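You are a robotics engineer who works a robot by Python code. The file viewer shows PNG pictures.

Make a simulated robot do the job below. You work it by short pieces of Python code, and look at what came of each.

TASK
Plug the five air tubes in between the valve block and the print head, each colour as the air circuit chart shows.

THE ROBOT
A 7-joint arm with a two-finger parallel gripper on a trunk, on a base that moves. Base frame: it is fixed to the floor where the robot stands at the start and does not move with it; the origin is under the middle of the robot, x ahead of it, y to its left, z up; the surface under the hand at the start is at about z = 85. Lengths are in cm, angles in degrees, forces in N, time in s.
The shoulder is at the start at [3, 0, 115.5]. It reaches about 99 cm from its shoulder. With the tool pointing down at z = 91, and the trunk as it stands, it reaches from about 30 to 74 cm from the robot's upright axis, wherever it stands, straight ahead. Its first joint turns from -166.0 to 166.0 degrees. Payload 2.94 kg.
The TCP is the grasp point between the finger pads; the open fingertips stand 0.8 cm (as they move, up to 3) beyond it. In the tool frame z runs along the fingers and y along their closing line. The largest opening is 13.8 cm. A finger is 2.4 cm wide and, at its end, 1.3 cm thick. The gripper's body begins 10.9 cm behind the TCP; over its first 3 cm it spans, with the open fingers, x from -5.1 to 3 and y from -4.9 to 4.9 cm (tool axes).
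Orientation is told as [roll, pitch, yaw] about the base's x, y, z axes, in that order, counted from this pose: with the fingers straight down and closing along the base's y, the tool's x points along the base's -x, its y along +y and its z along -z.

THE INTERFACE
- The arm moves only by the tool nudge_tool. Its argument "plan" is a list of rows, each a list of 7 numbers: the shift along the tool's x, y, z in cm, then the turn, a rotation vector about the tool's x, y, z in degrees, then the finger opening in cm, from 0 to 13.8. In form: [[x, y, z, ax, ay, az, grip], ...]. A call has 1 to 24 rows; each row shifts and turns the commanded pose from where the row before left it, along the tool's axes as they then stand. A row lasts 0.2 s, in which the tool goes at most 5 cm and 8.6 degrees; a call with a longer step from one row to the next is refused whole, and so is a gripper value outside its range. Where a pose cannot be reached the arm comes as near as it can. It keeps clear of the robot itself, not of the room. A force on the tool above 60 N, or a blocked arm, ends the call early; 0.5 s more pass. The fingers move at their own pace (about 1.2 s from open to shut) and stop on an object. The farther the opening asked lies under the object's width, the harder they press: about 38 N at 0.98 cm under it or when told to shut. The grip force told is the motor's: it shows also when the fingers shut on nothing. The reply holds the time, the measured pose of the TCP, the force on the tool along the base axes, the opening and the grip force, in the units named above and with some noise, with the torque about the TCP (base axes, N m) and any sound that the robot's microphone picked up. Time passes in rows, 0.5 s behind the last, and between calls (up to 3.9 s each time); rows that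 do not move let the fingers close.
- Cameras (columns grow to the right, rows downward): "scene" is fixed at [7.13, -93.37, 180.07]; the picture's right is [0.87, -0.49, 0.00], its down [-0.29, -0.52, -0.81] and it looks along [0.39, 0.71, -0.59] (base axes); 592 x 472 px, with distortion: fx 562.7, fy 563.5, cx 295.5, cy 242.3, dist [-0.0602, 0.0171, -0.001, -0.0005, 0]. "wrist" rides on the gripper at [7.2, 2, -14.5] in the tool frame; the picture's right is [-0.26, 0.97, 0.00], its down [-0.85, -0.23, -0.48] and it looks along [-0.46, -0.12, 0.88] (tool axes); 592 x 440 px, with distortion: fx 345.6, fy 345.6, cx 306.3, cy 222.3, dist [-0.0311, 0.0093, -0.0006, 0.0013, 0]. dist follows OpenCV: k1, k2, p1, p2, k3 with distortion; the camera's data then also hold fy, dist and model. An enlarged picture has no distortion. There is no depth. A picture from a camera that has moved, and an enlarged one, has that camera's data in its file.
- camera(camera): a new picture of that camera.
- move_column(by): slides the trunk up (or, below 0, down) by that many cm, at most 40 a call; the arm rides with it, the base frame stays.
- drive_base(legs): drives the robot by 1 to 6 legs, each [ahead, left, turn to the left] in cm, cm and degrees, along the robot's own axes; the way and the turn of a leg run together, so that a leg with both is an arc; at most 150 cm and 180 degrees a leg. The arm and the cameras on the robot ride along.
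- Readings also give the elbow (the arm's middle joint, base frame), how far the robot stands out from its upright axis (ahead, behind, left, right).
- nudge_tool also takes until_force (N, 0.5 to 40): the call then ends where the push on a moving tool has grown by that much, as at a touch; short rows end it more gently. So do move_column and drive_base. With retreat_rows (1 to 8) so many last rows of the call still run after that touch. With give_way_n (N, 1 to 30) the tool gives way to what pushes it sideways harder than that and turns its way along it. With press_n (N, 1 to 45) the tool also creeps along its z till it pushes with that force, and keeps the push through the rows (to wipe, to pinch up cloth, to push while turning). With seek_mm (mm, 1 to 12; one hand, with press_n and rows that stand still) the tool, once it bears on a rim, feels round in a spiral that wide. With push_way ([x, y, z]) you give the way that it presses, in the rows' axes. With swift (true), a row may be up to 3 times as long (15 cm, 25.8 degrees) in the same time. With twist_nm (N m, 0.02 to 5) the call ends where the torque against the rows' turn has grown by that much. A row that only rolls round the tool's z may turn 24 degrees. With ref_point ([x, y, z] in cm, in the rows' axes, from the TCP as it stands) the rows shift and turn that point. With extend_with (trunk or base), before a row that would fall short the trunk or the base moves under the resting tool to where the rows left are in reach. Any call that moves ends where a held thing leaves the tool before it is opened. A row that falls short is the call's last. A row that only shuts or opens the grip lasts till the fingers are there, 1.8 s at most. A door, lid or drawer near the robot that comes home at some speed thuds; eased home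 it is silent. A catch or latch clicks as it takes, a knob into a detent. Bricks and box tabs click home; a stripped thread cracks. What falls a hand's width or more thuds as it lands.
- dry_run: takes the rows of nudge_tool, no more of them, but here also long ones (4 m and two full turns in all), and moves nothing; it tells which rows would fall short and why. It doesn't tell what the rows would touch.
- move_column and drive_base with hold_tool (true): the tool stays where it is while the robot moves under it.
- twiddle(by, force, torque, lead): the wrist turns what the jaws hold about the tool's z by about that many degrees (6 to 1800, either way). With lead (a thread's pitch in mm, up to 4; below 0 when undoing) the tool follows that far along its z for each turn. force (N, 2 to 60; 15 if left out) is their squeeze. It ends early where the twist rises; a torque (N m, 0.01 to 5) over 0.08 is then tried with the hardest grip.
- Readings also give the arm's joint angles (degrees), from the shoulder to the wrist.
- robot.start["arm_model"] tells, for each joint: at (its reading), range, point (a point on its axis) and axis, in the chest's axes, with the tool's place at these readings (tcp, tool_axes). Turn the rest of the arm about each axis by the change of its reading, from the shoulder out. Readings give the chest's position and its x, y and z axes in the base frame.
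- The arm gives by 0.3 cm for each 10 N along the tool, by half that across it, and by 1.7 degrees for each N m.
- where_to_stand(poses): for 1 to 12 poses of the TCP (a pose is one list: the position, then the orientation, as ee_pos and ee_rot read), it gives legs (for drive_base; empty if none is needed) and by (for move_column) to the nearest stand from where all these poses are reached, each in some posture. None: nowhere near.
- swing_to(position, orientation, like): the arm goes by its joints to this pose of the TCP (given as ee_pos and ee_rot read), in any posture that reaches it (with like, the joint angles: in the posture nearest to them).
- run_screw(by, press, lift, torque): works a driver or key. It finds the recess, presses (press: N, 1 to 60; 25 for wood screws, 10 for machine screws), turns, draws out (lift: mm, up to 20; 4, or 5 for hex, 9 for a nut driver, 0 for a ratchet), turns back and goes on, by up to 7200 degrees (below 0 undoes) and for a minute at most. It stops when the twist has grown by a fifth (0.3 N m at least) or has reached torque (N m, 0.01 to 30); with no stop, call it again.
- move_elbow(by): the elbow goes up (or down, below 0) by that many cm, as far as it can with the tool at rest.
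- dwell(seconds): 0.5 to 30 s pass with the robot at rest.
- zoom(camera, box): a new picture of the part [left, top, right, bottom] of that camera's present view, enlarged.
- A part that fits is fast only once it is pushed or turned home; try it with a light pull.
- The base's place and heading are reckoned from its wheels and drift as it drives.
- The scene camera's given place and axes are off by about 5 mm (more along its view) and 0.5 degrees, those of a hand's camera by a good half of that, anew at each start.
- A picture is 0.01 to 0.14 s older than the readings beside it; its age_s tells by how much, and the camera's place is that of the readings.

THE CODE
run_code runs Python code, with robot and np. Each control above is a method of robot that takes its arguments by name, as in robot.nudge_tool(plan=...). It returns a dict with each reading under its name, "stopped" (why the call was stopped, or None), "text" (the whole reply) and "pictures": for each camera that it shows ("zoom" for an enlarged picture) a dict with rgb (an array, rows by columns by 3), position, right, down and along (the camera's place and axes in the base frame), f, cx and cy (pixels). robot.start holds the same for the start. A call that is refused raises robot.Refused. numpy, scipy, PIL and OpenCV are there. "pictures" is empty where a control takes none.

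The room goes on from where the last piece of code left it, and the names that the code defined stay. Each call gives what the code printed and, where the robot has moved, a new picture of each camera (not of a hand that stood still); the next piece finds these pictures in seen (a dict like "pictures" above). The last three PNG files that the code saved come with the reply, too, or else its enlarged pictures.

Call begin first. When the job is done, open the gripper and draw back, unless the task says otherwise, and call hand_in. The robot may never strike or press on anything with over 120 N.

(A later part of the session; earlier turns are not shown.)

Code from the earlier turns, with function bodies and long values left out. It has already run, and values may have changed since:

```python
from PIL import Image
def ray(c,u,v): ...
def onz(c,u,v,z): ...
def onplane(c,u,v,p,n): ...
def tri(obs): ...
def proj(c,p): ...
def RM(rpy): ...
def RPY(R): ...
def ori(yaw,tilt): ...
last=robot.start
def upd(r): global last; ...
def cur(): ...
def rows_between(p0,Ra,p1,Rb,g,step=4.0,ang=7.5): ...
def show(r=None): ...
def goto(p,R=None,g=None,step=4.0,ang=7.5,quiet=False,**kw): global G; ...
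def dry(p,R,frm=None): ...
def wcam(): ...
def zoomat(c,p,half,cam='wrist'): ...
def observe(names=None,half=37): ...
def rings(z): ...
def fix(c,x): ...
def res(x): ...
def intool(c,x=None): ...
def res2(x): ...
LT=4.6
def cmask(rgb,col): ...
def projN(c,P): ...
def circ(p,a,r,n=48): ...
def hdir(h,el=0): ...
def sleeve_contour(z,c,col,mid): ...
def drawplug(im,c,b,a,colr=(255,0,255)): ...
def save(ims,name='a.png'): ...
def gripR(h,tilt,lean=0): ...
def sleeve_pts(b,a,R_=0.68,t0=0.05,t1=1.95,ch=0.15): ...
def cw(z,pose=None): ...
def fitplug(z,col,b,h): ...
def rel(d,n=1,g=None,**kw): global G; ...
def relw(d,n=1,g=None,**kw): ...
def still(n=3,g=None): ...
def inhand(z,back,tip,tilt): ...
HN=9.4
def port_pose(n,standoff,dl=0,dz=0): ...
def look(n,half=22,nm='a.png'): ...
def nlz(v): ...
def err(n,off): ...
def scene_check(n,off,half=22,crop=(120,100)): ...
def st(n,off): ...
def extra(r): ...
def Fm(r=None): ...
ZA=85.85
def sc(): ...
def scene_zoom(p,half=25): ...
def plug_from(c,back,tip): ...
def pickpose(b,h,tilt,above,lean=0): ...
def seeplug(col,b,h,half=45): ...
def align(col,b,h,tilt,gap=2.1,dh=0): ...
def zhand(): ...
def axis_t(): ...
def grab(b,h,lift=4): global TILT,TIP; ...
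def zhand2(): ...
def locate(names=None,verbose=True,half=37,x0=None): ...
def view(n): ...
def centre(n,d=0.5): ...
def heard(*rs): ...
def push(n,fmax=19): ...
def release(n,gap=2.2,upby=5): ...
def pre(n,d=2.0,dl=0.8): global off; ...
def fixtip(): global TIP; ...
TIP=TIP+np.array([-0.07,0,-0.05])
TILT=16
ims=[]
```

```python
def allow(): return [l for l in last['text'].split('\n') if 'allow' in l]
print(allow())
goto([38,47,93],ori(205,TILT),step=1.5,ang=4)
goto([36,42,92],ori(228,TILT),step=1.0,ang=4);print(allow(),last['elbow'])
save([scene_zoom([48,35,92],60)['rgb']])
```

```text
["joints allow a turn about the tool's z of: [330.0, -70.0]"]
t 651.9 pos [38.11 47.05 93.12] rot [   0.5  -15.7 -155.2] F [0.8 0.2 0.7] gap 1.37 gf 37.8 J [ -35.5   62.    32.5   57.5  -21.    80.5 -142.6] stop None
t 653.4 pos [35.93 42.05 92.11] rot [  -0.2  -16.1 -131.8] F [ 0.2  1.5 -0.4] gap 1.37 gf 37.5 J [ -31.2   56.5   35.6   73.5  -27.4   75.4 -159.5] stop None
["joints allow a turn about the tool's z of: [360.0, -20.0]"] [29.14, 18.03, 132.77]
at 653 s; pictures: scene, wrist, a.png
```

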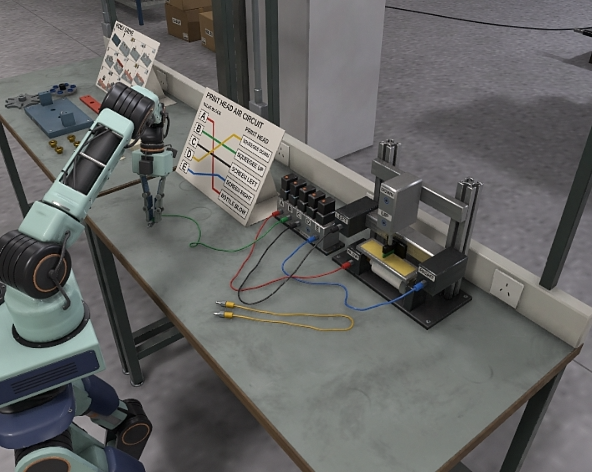

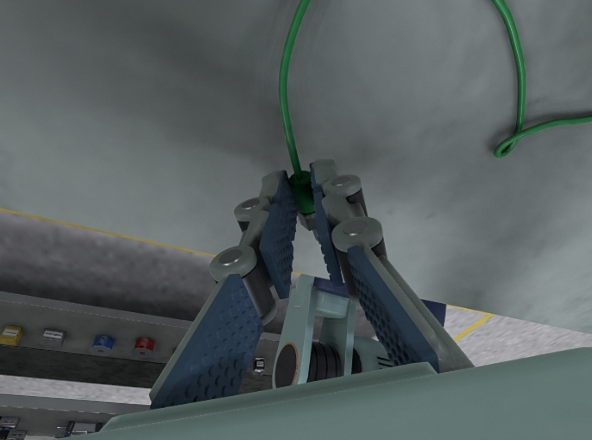

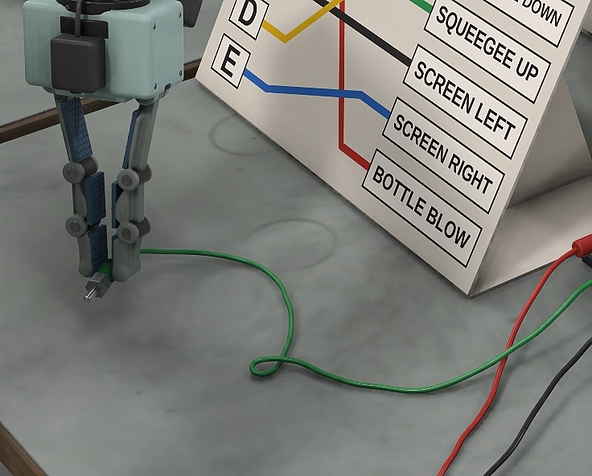

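```python
def putdown(gap=2.3,upby=5):
    p,R=cur();relw([0,0,-(p[2]-89)],n=3)
    r=relw([0,0,-1.6],n=12,until_force=3);still(2);show()
    p,R=cur();a=R@axis_t();b=p+R@TIP-LT*a;b[2]=ZA;h=np.degrees(np.arctan2(a[1],a[0]))
    still(1,g=gap);still(2);rel([0,0,-upby],n=4);still(3)
    return b,h
goto([37.5,42,91],ori(242,TILT),step=0.7,ang=3);print(allow())
b,h=putdown()
b,h,im=seeplug('green',b,h);print(allow())
save([im,scene_zoom([48,35,92],60)['rgb']])
```

```text
t 655.1 pos [37.55 41.93 90.85] rot [   0.1  -15.6 -118.2] F [-0.3 -0.1 -0.4] gap 1.37 gf 38.2 J [ -31.9   58.6   36.3   71.7  -32.7   76.2 -170.8] stop None
["joints allow a turn about the tool's z of: [360.0, -10.0]"]
t 658.8 pos [37.63 41.97 88.15] rot [   0.1  -15.7 -118.2] F [-0.6  1.   1.1] gap 1.37 gf 38.7 J [ -32.4   61.1   35.5   71.4  -33.6   74.  -170.5] stop None
plug [36.55 43.82 85.85] -130.5 [0.09 0.64 0.75] grip pt in tool [ 0.96 -2.03  6.94] axis [-0.94 -0.21  0.26]
["joints allow a turn about the tool's z of: [360.0, 0.0]"]
at 662 s; pictures: scene, wrist, a.png
```

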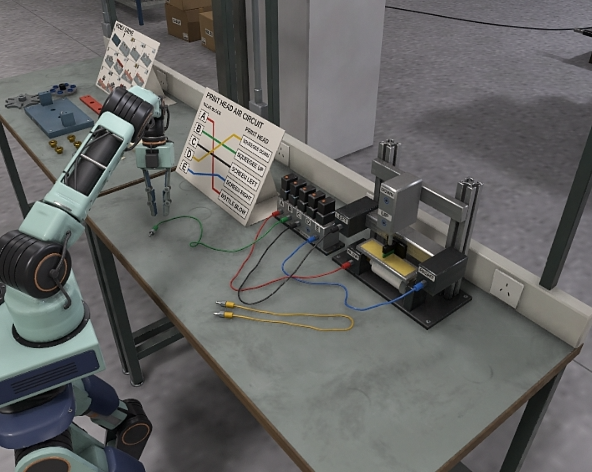

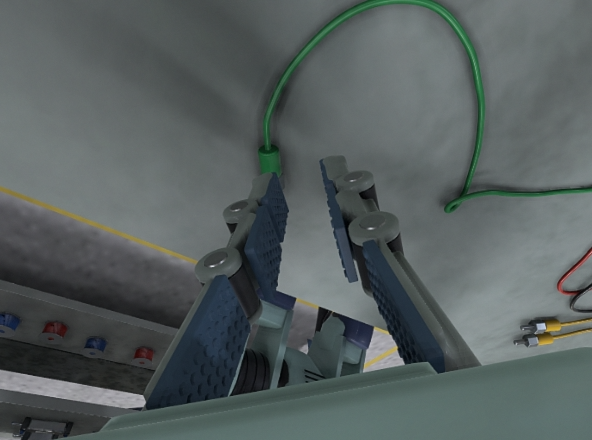

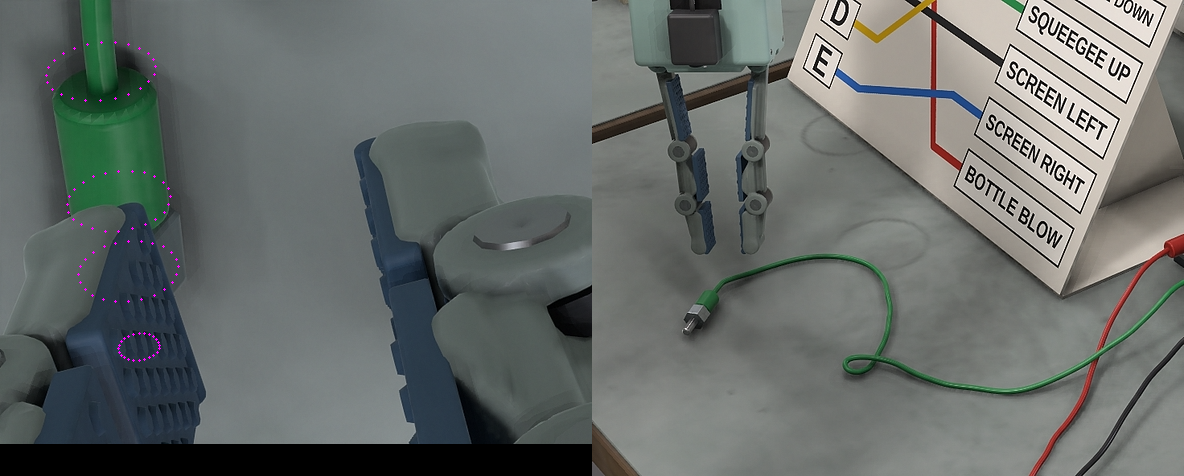

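```python
def spin(p,y0,y1,tilt,ang=7.5):
    n=int(np.ceil(abs(y1-y0)/60));p0=cur()[0]
    for i in range(1,n+1):
        r=goto(p0+(np.array(p)-p0)*i/n,ori(y0+(y1-y0)*i/n,tilt),ang=ang,quiet=True)
        if r['stopped']: break
    show();print(allow(),last['elbow'])
goto([38.5,45,101],ori(240,8),quiet=True)
spin([38.5,45,101],240,-110,8)
print(dry(*pickpose(b,h,15,5)));print(dry(*pickpose(b,h,15,0)))
```

```text
t 675.2 pos [ 38.59  44.95 101.01] rot [  -0.1   -8.3 -110.4] F [-0.4  0.2 -0.7] gap 2.34 gf 0.1 J [-72.3  49.1 -35.9  68.9  23.5  77.5 148.4] stop None
["joints allow a turn about the tool's z of: [30.0, -360.0]"] [13.75, 26.86, 136.86]
every row is in reach
every row is in reach
at 675 s; pictures: scene, wrist
```

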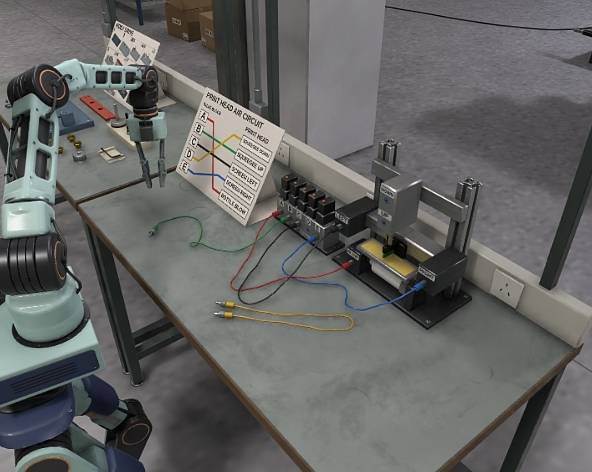

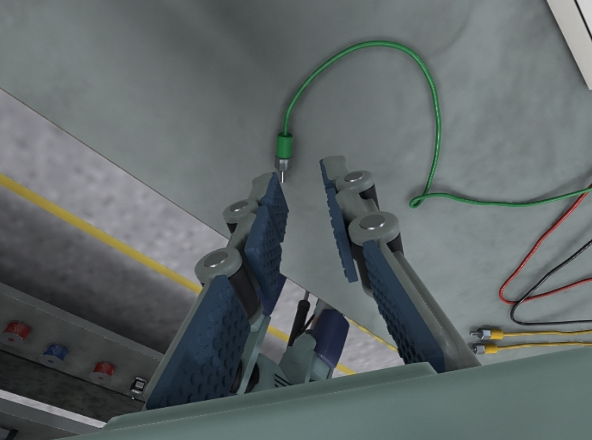

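```python
b,h,im=seeplug('green',b,h)
TILT=15
b,h=align('green',b,h,TILT,2.3);print(allow())
```

```text
plug [36.18 43.44 85.85] -130.9 [0.05 0.64 1.02] grip pt in tool [-0.65 -1.93 15.42] axis [-0.93 -0.35  0.14]
plug [36.1  43.61 85.85] -130.8 [0.06 0.64 1.03] grip pt in tool [-0.1 -0.   7.4] axis [-0.97 -0.    0.26]
t 679.4 pos [36.49 43.9  90.02] rot [   0.1  -15.  -130.6] F [-0.4  0.5  0. ] gap 2.34 gf 0.0 J [-71.3  59.8 -35.   69.7  30.2  75.  165.5] stop None
plug [36.22 43.53 85.85] -130.1 [0.09 0.61 1.06] grip pt in tool [0.01 0.03 4.32] axis [-0.97  0.01  0.26]
["joints allow a turn about the tool's z of: [10.0, -360.0]"]
at 679 s; pictures: scene, wrist, a.png
```

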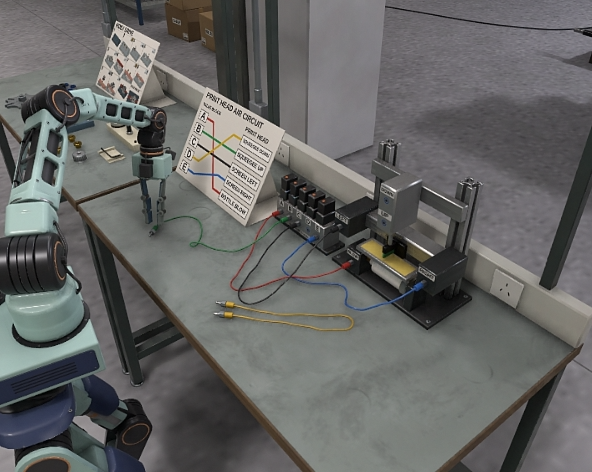

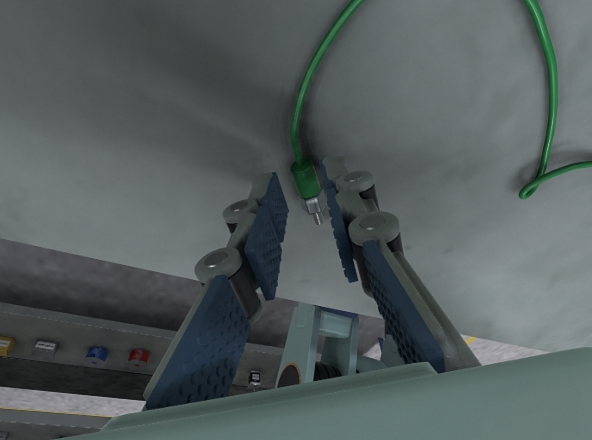

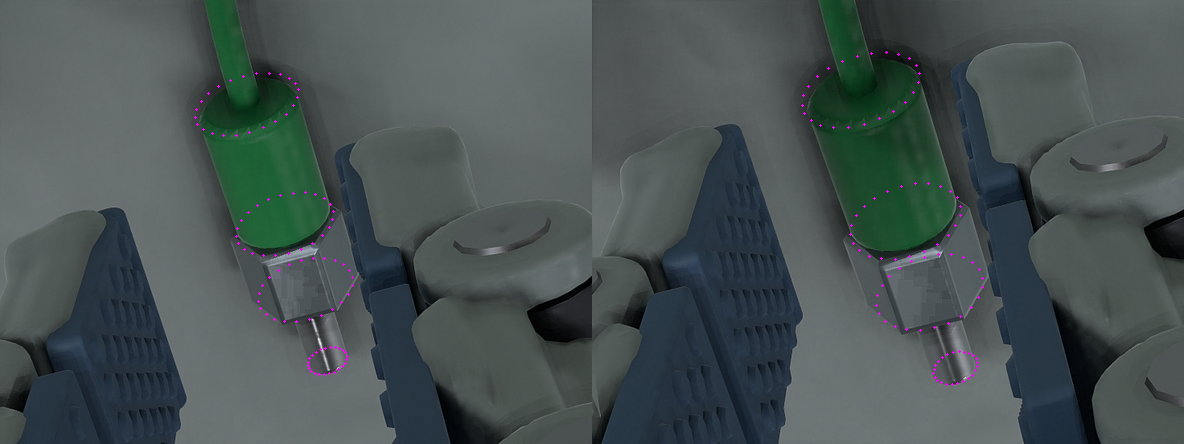

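```python
if grab(b,h):
    fixtip();ims=[]
    goto([39,36,108],ori(-125,12),step=2,quiet=True)
    goto([40,28,120],ori(-100,10),step=2,quiet=True)
    spin([42,26,122],-100,40,10,ang=5);ims.append(scene_zoom([50,26,102],70)['rgb'])
    spin([40,26,122],40,185,10,ang=5);ims.append(scene_zoom([50,26,102],70)['rgb'])
    save(ims)
```

```text
touch z 88.2 grip pt [0.03 0.01 2.42] F [-0.33  0.01  0.36] stopped in row 13: the force o
t 686.6 pos [36.15 43.27 92.05] rot [  -0.1  -15.  -130.9] F [0.  0.7 0. ] gap 1.37 gf 38.1 J [-71.6  57.1 -35.3  71.4  29.4  76.1 165.5] stop None
TIP [-3.77 -0.04  3.45] TILT 14.99702408377982
TIP [-3.77 -0.02  3.38]
t 698.4 pos [ 42.09  25.99 122.1 ] rot [  0.2 -10.   39.8] F [-0.2 -1.  -1.1] gap 1.37 gf 37.8 J [-54.    6.4 -23.2  92.8   4.4  71.4  -9.8] stop None
["joints allow a turn about the tool's z of: [180.0, -160.0]"] [8.65, 4.98, 150.78]
t 706.0 pos [ 39.89  26.01 121.88] rot [  -0.2  -10.1 -174.7] F [-0.5 -0.5 -0.2] gap 1.37 gf 37.4 J [ -42.2   17.9  -13.3   77.9    8.4   93.6 -156.1] stop None
["joints allow a turn about the tool's z of: [360.0, -20.0]"] [14.28, 8.99, 148.31]
at 706 s; pictures: scene, wrist, a.png
```

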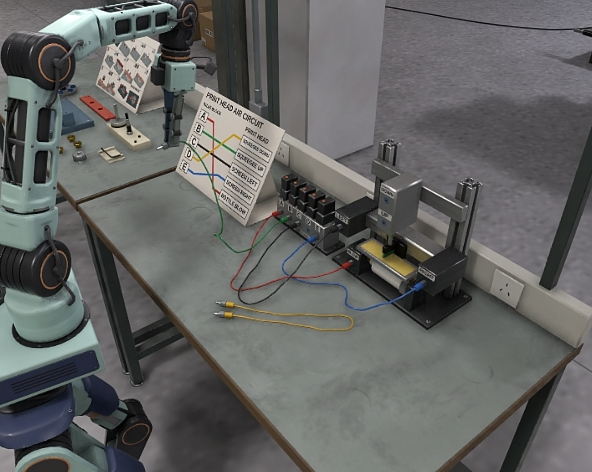

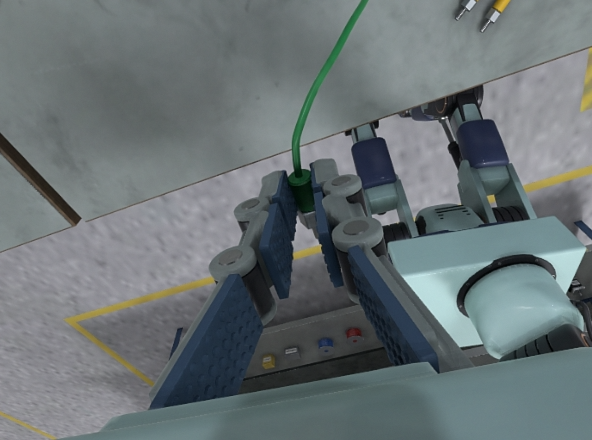

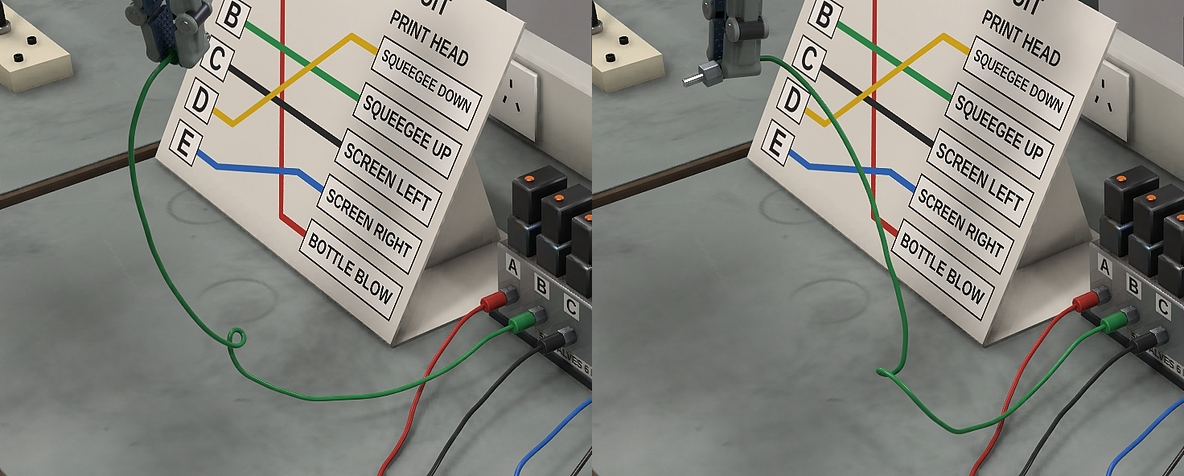

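```python
print(dry([30,22,141],ori(190,3)))
ims=[]
goto([34,23,134],ori(190,3),step=1.5,ang=4,until_force=2.5);upd(robot.dwell(seconds=1));print(Fm())
ims.append(scene_zoom([52,24,106],65)['rgb'])
goto([31,22,139],ori(190,3),step=0.5,ang=4,until_force=2.5);upd(robot.dwell(seconds=1));print(Fm())
ims.append(scene_zoom([52,24,106],65)['rgb']);save(ims)
```

```text
every row is in reach
t 712.0 pos [ 34.    22.96 134.16] rot [   0.1   -2.7 -170. ] F [-1.  -0.2  0. ] gap 1.37 gf 37.5 J [ -44.9    4.4  -10.1   74.1    2.   104.  -154.8] stop None
[ 0.15 -0.18 -0.4 ]
t 715.9 pos [ 31.1   21.93 138.92] rot [   0.    -2.9 -170. ] F [ 0.7 -1.  -1.3] gap 1.37 gf 37.6 J [ -45.4    2.6   -8.9   67.8    1.8  112.2 -152.8] stop None
[ 0.3   0.08 -1.17]
at 717 s; pictures: scene, wrist, a.png
```

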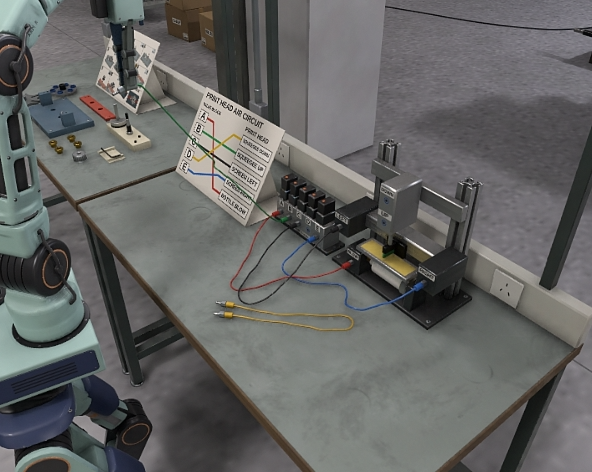

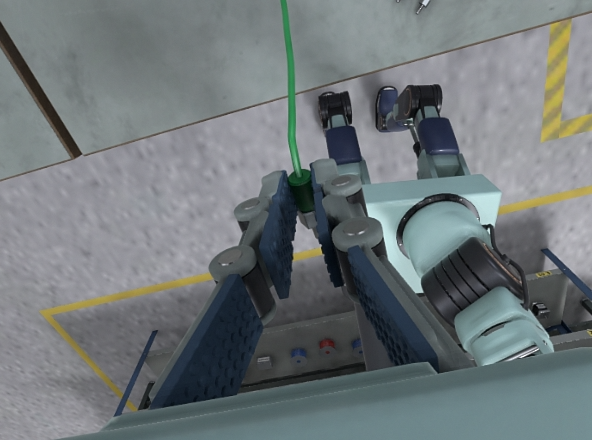

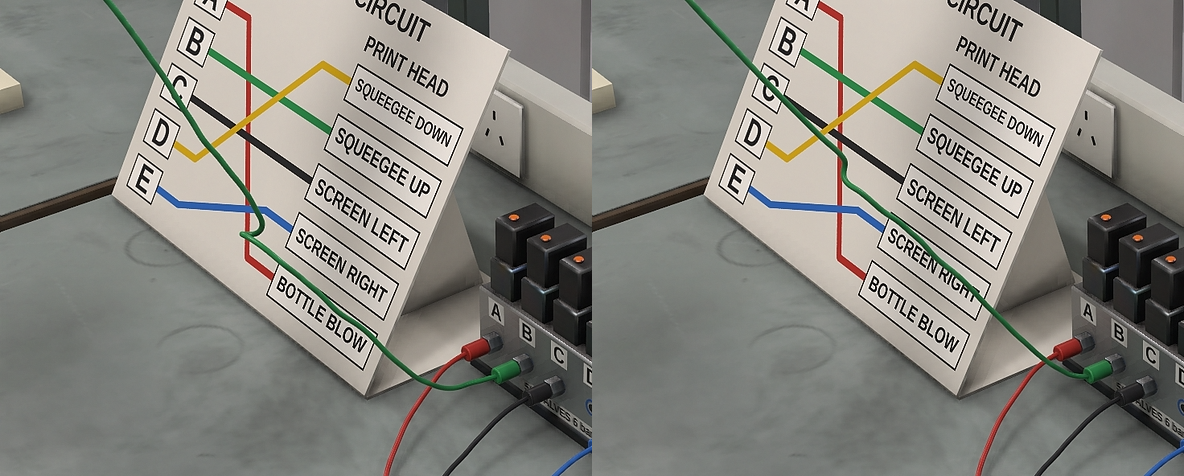

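```python
goto([37,32,120],ori(195,10),step=2,ang=4,quiet=True)
goto([38,48,100],ori(205,TILT),step=2,ang=4,quiet=True)
goto([39,47,93],ori(220,TILT),step=1.5,ang=4,quiet=True)
goto([37.5,41,91],ori(242,TILT),step=0.7,ang=3);print(allow())
save([scene_zoom([48,35,92],60)['rgb']])
```

```text
t 727.2 pos [37.53 41.03 90.99] rot [  -0.5  -14.9 -118.1] F [0.2 0.3 0.5] gap 1.37 gf 37.8 J [ -31.9   55.6   33.    75.2  -29.2   73.  -172.8] stop None
["joints allow a turn about the tool's z of: [360.0, -10.0]"]
at 727 s; pictures: scene, wrist, a.png
```

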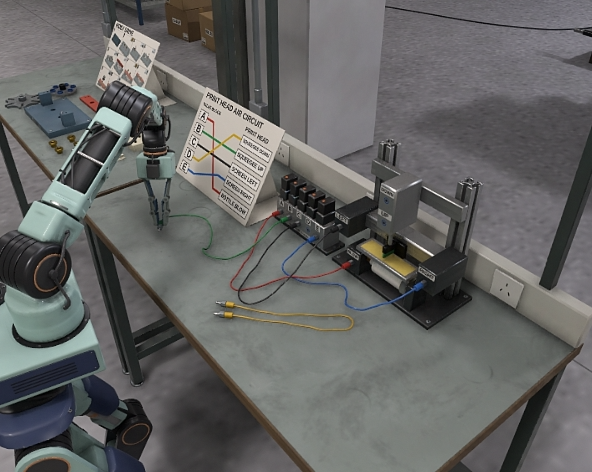

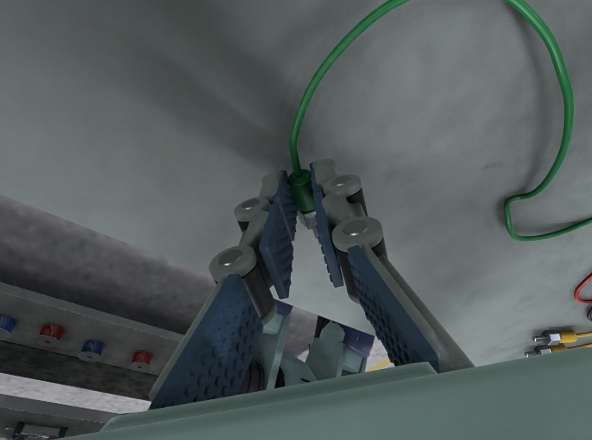

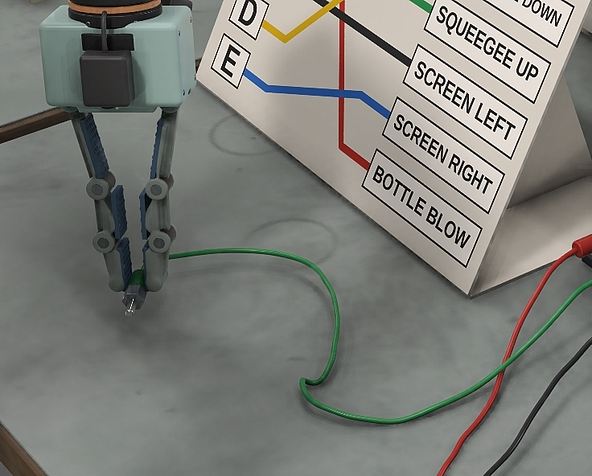

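```python
b,h=putdown()
goto([38.5,44,101],ori(240,8),quiet=True)
spin([38.5,44,101],240,-110,8);still(3)
b,h,im=seeplug('green',b,h,half=55);save([im])
print(dry(*pickpose(b,h,15,0)))
```

```text
t 731.4 pos [37.44 41.12 88.29] rot [  -0.5  -15.  -118.1] F [0.3 0.2 0.2] gap 1.37 gf 37.5 J [ -30.5   59.2   35.5   75.3  -33.2   71.4 -170.6] stop None
t 747.8 pos [ 38.44  44.19 100.89] rot [   0.    -7.8 -109.7] F [-0.3 -0.2  0. ] gap 2.32 gf 0.0 J [-73.1  47.8 -36.6  72.   23.7  75.7 146.7] stop None
["joints allow a turn about the tool's z of: [40.0, -360.0]"] [13.23, 26.82, 137.37]
plug [37.62 40.25 85.85] -143.6 [0.07 0.64 1.02] grip pt in tool [-2.44  0.18 15.5 ] axis [-0.82 -0.56  0.11]
every row is in reach
at 749 s; pictures: scene, wrist, a.png
```

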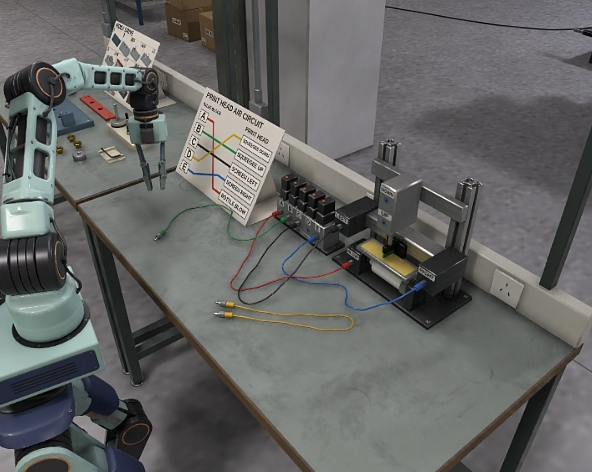

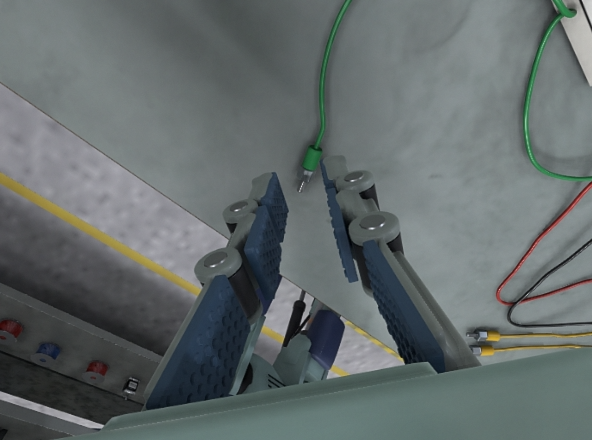

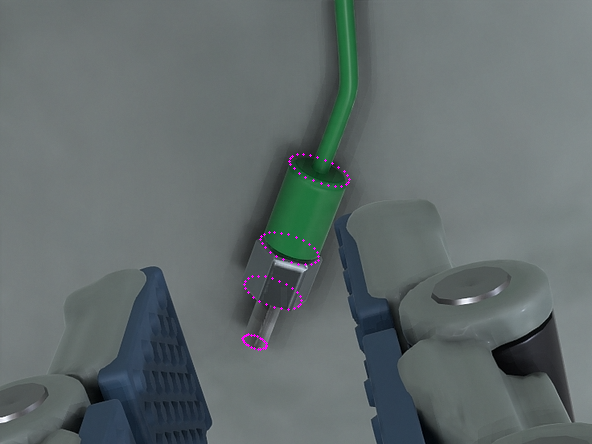

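```python
save([scene_zoom([52,36,88],40)['rgb']],'b.png')
TILT=15
b,h=align('green',b,h,TILT,2.3);print(allow())
```

```text
plug [37.62 40.27 85.85] -143.9 [0.06 0.64 1.03] grip pt in tool [ 0.05 -0.17  7.41] axis [-0.97 -0.    0.26]
t 752.9 pos [37.9  40.52 89.92] rot [  -0.2  -15.1 -143.8] F [-1.4  1.   0.8] gap 2.32 gf 0.1 J [-69.   58.  -37.3  75.5  34.4  73.4 170.5] stop None
plug [37.49 40.3  85.85] -143.5 [0.1  0.61 1.07] grip pt in tool [-0.01 -0.05  4.22] axis [-0.97  0.01  0.26]
["joints allow a turn about the tool's z of: [10.0, -360.0]"]
at 753 s; pictures: scene, wrist, b.png, a.png
```

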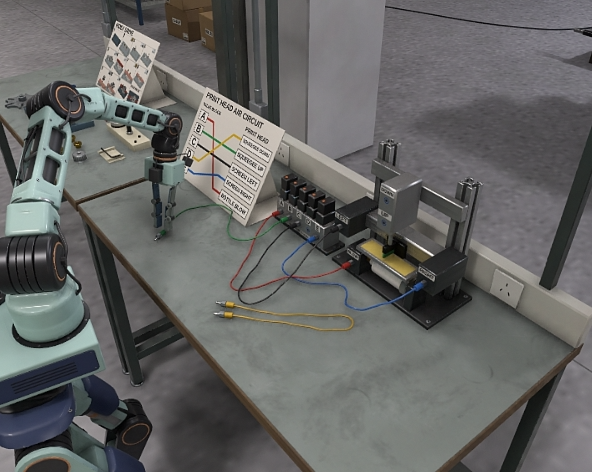

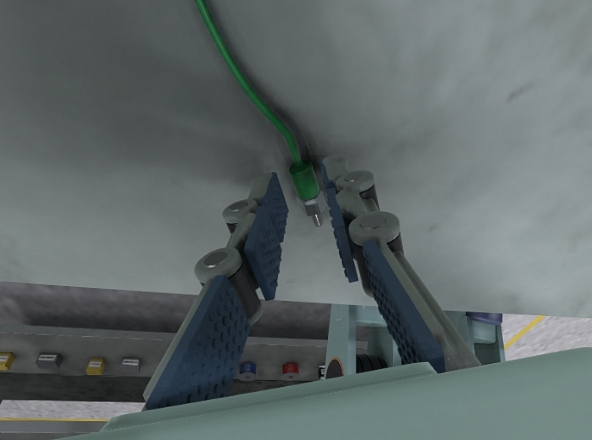

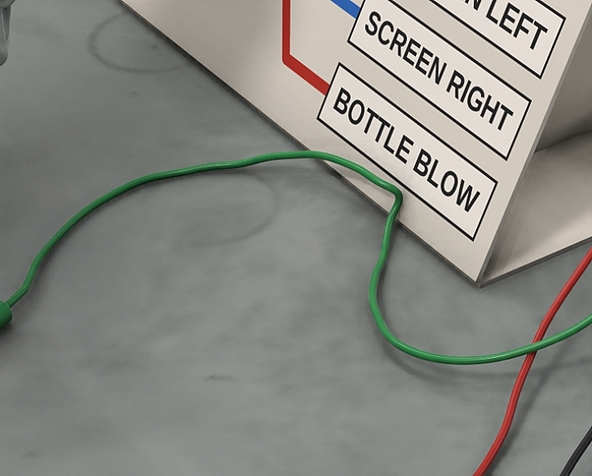

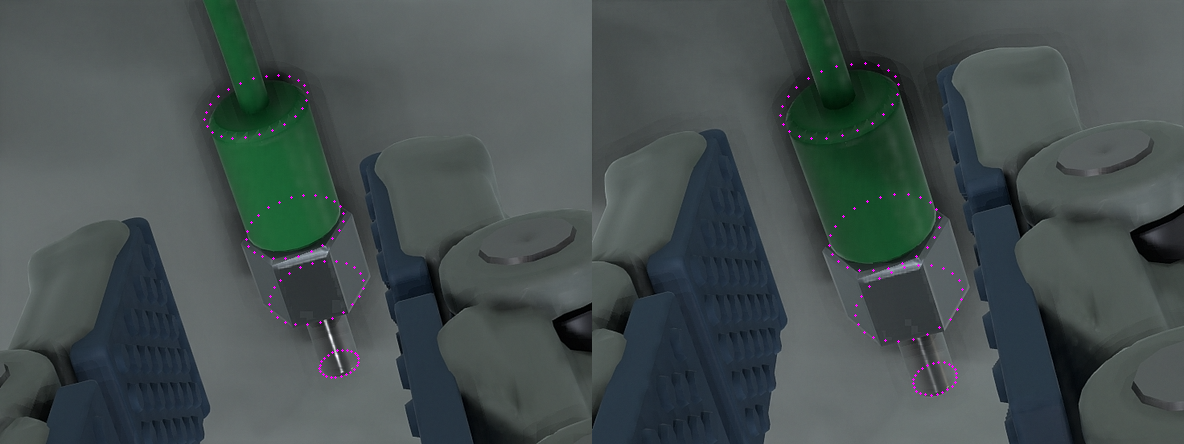

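```python
if grab(b,h):
    fixtip();Image.open('a.png').save('b.png');ims=[]
    goto([38,32,110],ori(-135,12),step=2,quiet=True)
    spin([46,8,120],-135,-60,12,ang=5);ims.append(scene_zoom([56,10,100],75)['rgb'])
    p,R=port_pose('UP',11,1,5)
    spin(p,-60,HN,TILT,ang=5);ims.append(scene_zoom([56,10,100],75)['rgb'])
    save(ims)
```

```text
touch z 88.11 grip pt [-0.1  -0.06  2.37] F [-0.21 -0.21  0.57] stopped in row 13: the force o
t 759.9 pos [37.57 40.09 92.09] rot [  -0.2  -15.1 -143.8] F [0.  0.  0.2] gap 1.37 gf 38.2 J [-69.8  55.3 -37.9  76.8  33.2  74.7 170.9] stop None
TIP [-3.9  -0.04  3.39] TILT 15.098549107786258
TIP [-3.9  -0.02  3.42]
t 766.7 pos [ 45.98   7.98 119.93] rot [  0.2 -11.9 -59.7] F [ 0.1  0.4 -1. ] gap 1.37 gf 37.5 J [-55.8   7.9 -42.2  96.3  -6.4  74.5  75.3] stop None
["joints allow a turn about the tool's z of: [100.0, -250.0]"] [9.25, 4.79, 150.53]
t 770.9 pos [ 60.63 -11.76 113.81] rot [  0.1 -14.8   8.8] F [-0.4  0.  -0.3] gap 1.37 gf 37.8 J [ -8.8  27.3 -33.2  82.2  24.4  63.1 -37.5] stop None
["joints allow a turn about the tool's z of: [230.0, -150.0]"] [21.95, 1.07, 146.02]
at 771 s; pictures: scene, wrist, b.png, a.png
```

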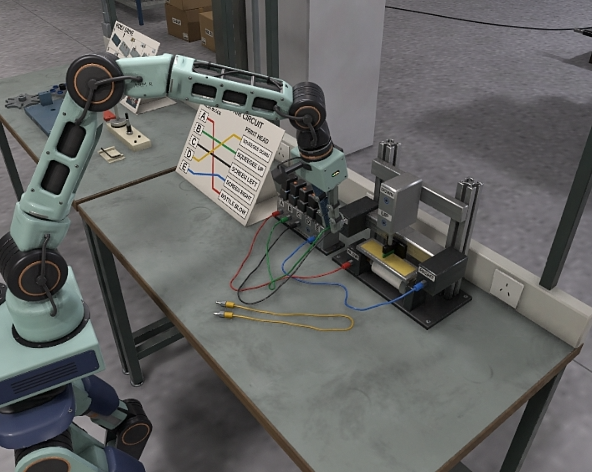

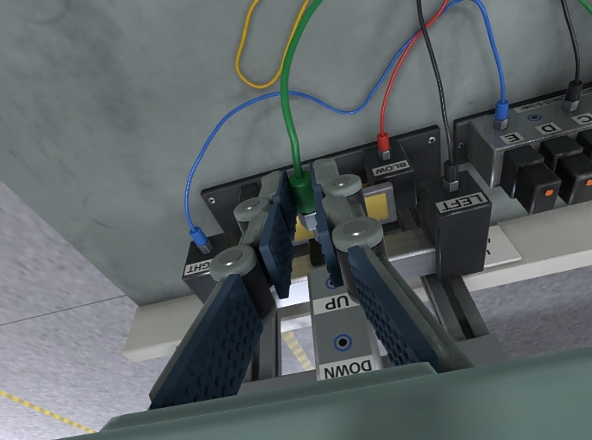

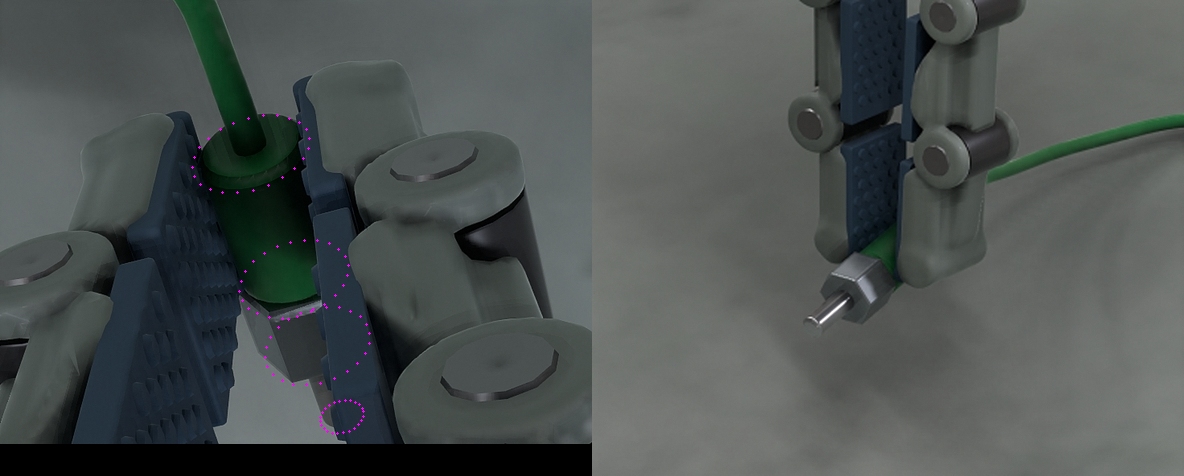

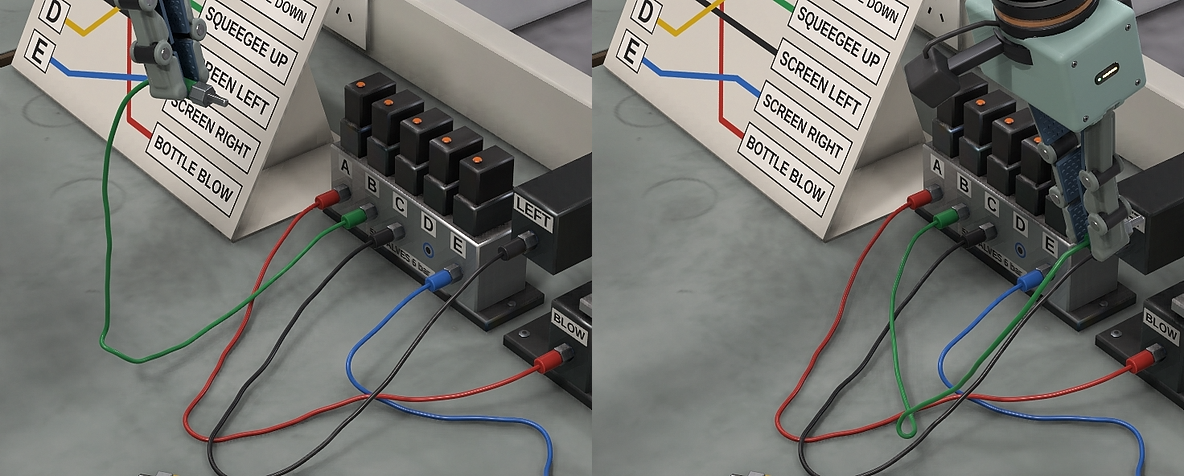

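```python
print(dry(*port_pose('UP',-2.4)))
pre('UP',2.0,1.0)
```

```text
every row is in reach
t 776.7 pos [ 69.4  -10.27 108.93] rot [  0.1 -15.3   9.2] F [ 0.  -0.2  0. ] gap 1.37 gf 37.7 J [ -4.7  42.6 -28.9  64.6  28.4  64.5 -34.1] stop None
rings ['D', 'UP', 'DOWN'] offset n,lat,z [-0.02 -0.08 -0.07] res [-1.56 -0.62 -2.05  0.72 -0.23 -2.01  0.9   0.85 -1.43]
e [-1.98  1.08  0.07]
at 777 s; pictures: scene, wrist, a.png
```

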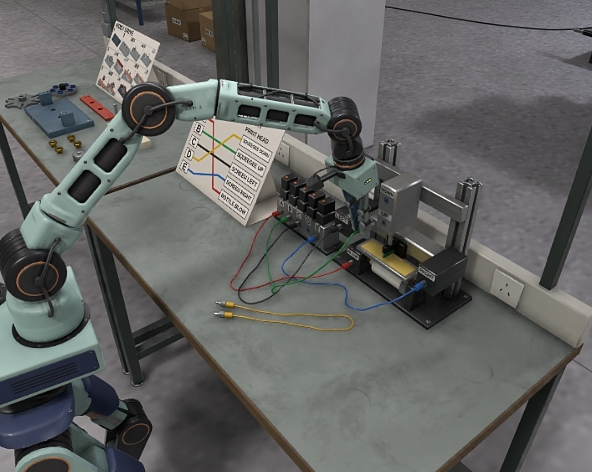

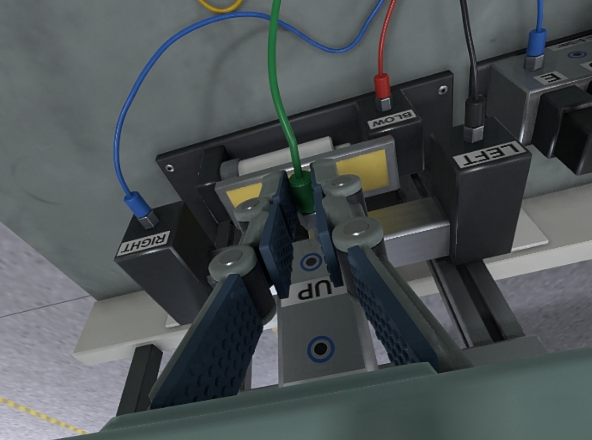

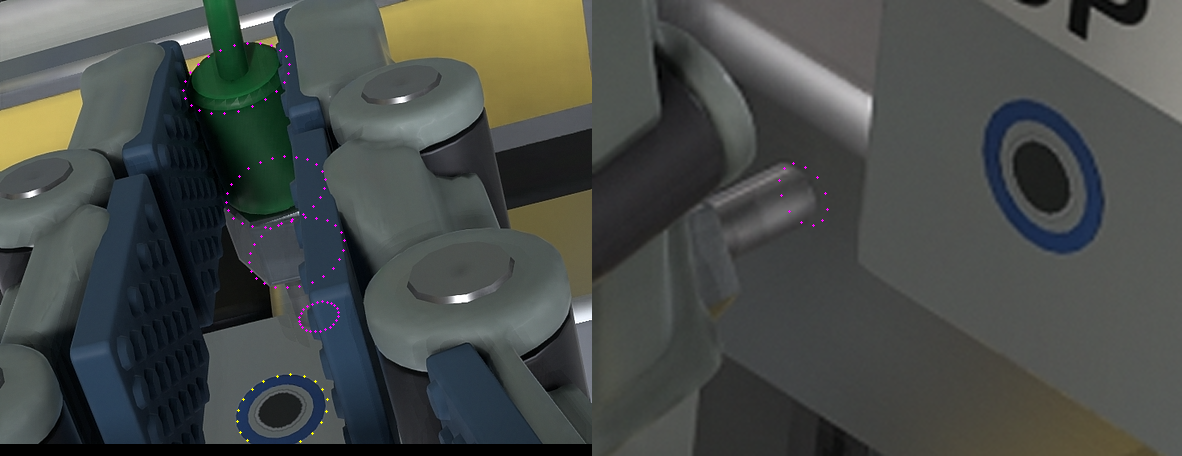

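```python
TIP=np.array([-3.79,-0.02,3.37])
centre('UP');ok=push('UP')
if ok: release('UP')
else: view('UP')
```

```text
centred [-0.42 -0.02  0.01] [ 0.09 -0.33 -0.05]
[-0.31  0.06  0.14] [-0.21 -0.47 -0.11] 
[-0.04  0.    0.02] [ 0.13 -0.19 -0.18] 
[0.07 0.11 0.21] [-0.08 -0.06 -0.27] 
[0.25 0.05 0.06] [-0.49  0.43  0.22] 
[ 0.44  0.06 -0.02] [-2.73  0.98 -0.23] 
[ 0.73 -0.06  0.05] [-2.91  0.66  1.33] 
[0.92 0.03 0.06] [-4.64  1.42 -0.44] 
[ 1.07 -0.01  0.2 ] [-8.39  0.7   0.14] 
[ 1.11 -0.02  0.04] [-12.1    2.1    0.18] 
[1.47 0.01 0.01] [-10.01   0.23  -0.01] ['heard: snap']
[1.47 0.01 0.01] [-14.34   0.63   0.29] 
[1.48 0.01 0.  ] [-21.97   2.41  -0.08] 
snap True
pull [ 5.94 -2.85 -0.41] depth 1.47 -> 1.37
t 803.6 pos [ 71.84 -10.94 113.72] rot [  0.3 -15.2   8.9] F [0.2 0.3 0.7] gap 2.22 gf 0.0 J [ -1.3  47.3 -29.8  48.2  29.2  75.6 -30.4] stop None
at 804 s; pictures: scene, wrist, a.png
```

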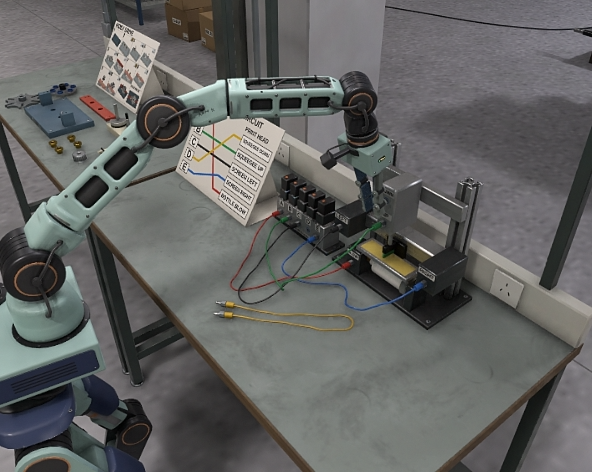

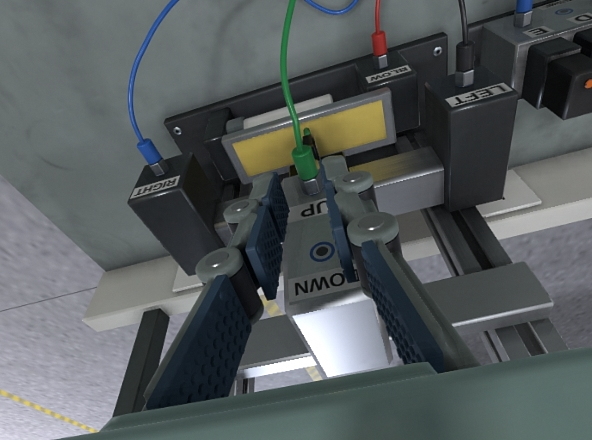

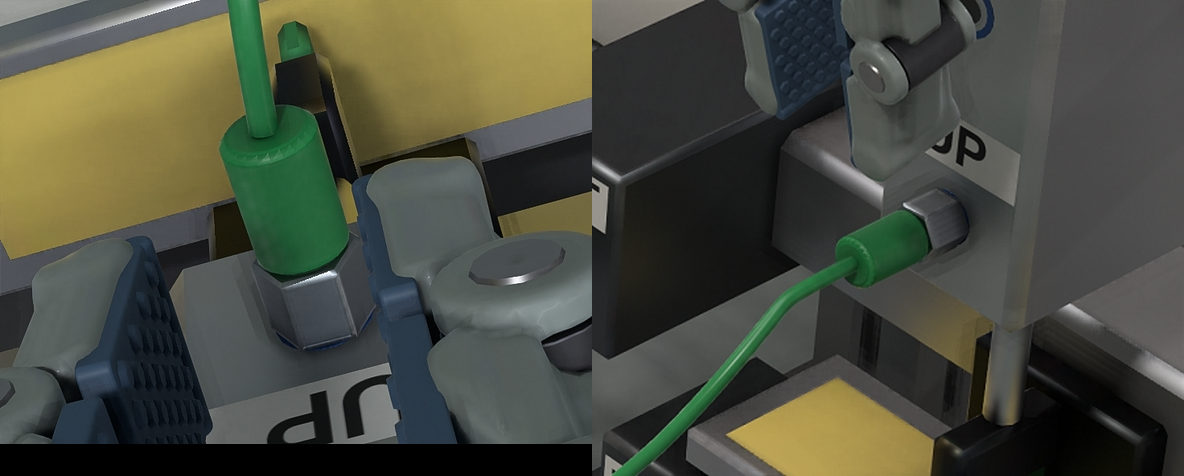

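```python
goto([60,-12,119],ori(15,15))
zs=scene_zoom([44,0,86],30);save([zs['rgb']],'b.png')
cs=sc();b,h,L=plug_from(cs,(234,316),(214,314));print(b,h,L)
print(dry(*pickpose(b,h,15,0)))
goto([44,-4,112],ori(90,15))
goto(*pickpose(b,h,15,12));still(3)
b,h,im=seeplug('yellow',b,h,half=45);save([im]);print(allow())
```

```text
t 804.9 pos [ 60.02 -11.82 119.02] rot [  0.  -15.3  15.2] F [ 0.  -0.4  0. ] gap 2.22 gf 0.1 J [ -5.8  24.6 -30.7  76.7  22.6  70.4 -41.9] stop None
[41.27 -1.2  85.85] 143.21631312938368 4.888254511643359
every row is in reach
t 807.4 pos [ 43.94  -4.07 112.09] rot [  0.3 -14.9  89.7] F [-0.1 -0.7  0. ] gap 2.22 gf 0.1 J [  -2.4   10.   -19.6  105.8   18.6   70.4 -113.9] stop None
t 809.5 pos [43.87 -2.91 99.61] rot [  0.3 -14.9 143.4] F [-0.4  0.4 -1.1] gap 2.22 gf 0.0 J [  -0.5   25.6  -11.4  106.    12.6   63.  -160.8] stop None
plug [41.07 -0.92 85.85] 143.8 [0.06 0.67 1.02] grip pt in tool [-0.4   0.04 14.37] axis [-0.97  0.01  0.26]
["joints allow a turn about the tool's z of: [360.0, -20.0]"]
at 810 s; pictures: scene, wrist, b.png, a.png
```

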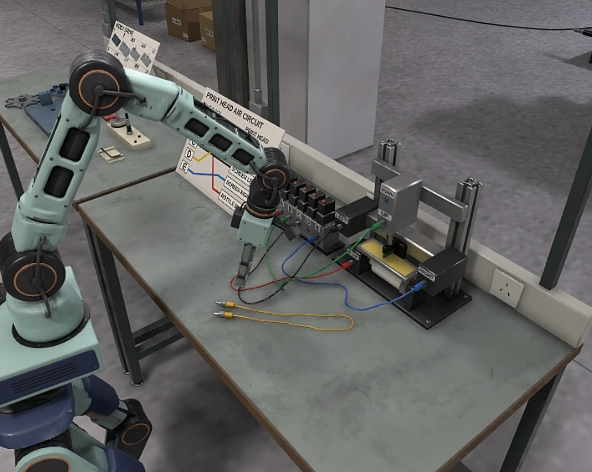

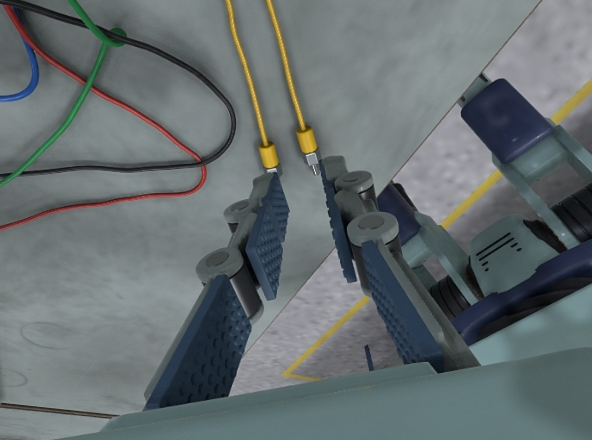

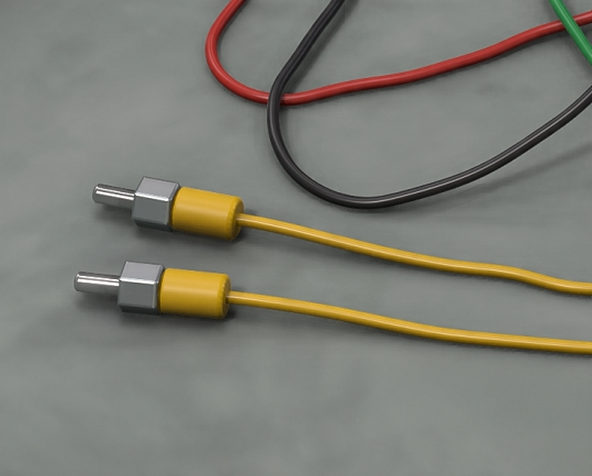

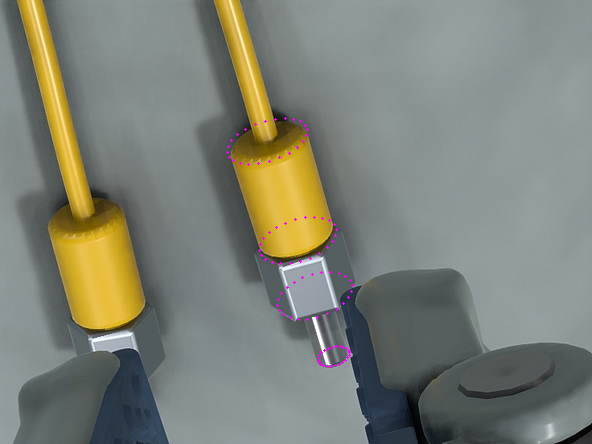

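```python
TILT=15
b,h=align('yellow',b,h,TILT,2.15)
```

```text
plug [40.96 -0.95 85.85] 143.6 [0.05 0.66 1.03] grip pt in tool [-0.09 -0.12  7.32] axis [-0.97 -0.    0.26]
t 814.2 pos [41.27 -1.23 89.98] rot [  0.3 -14.9 143.6] F [1.3 0.2 0.1] gap 2.22 gf 0.0 J [   2.    32.9   -5.8  114.2   13.9   47.1 -161.7] stop None
plug [40.96 -1.03 85.85] 143.9 [0.06 0.66 1.03] grip pt in tool [0.07 0.01 4.25] axis [-0.97  0.    0.26]
at 814 s; pictures: scene, wrist, a.png
```

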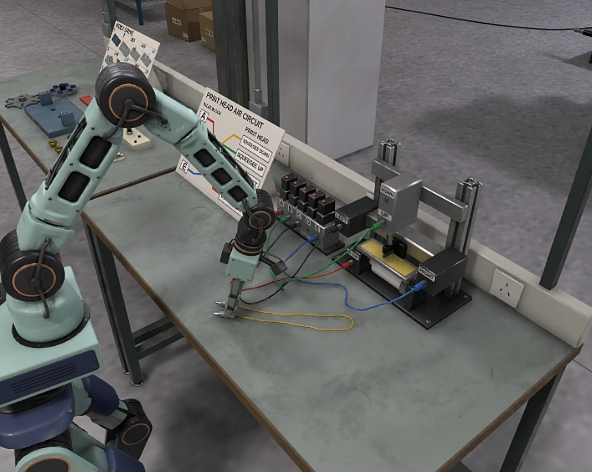

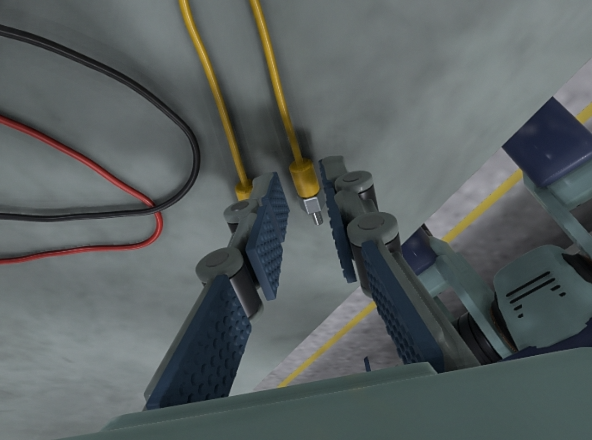

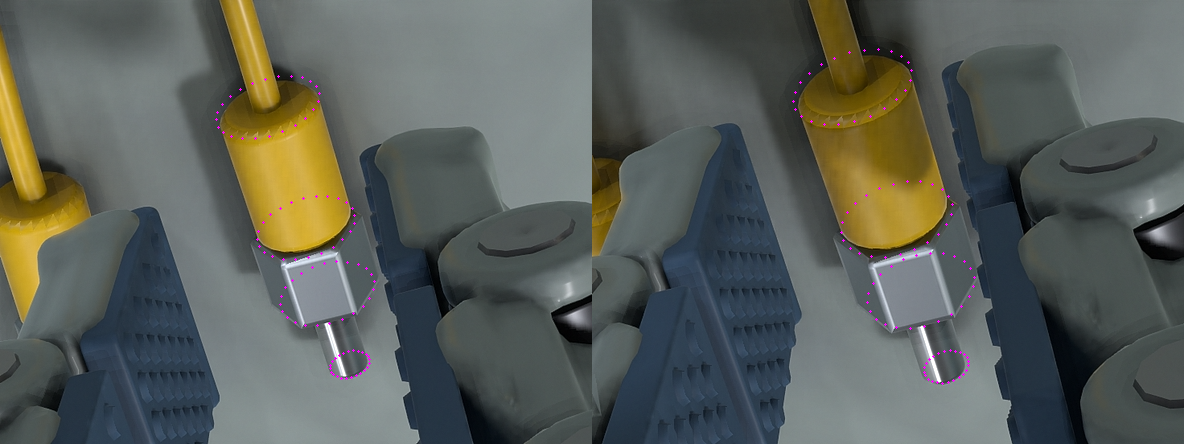

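```python
if grab(b,h):
    fixtip();Image.open('a.png').save('b.png');ims=[]
    goto([46,-9,102],ori(130,TILT),step=1.5,ang=4)
    ims.append(scene_zoom([50,-10,92],70)['rgb'])
    goto([52,-22,118],ori(80,TILT),step=1.5,ang=4)
    ims.append(scene_zoom([50,-10,92],70)['rgb'])
    save(ims)
```

```text
touch z 88.21 grip pt [0.06 0.19 2.43] F [-0.1  -0.04  0.36] stopped in row 13: the force o
t 821.7 pos [40.98 -0.93 92.13] rot [  0.2 -15.3 143.8] F [-0.8  0.   0.6] gap 1.34 gf 37.7 J [   4.3   30.    -2.7  114.5   11.4   49.6 -159. ] stop None
TIP [-3.75 -0.04  3.44] TILT 14.901125885243827
TIP [-3.75 -0.02  3.37]
t 824.1 pos [ 45.89  -9.03 102.08] rot [ -0.2 -14.8 130. ] F [ 0.2  0.4 -0.4] gap 1.34 gf 37.9 J [  11.5   26.5   -7.    99.5   12.    67.2 -153.9] stop None
t 827.6 pos [ 51.82 -21.98 118.05] rot [ -0.1 -14.9  80. ] F [ 0.3 -0.5  0. ] gap 1.34 gf 38.0 J [  19.9   30.1  -18.4   67.8   22.3   90.3 -117.6] stop None
at 829 s; pictures: scene, wrist, b.png, a.png
```

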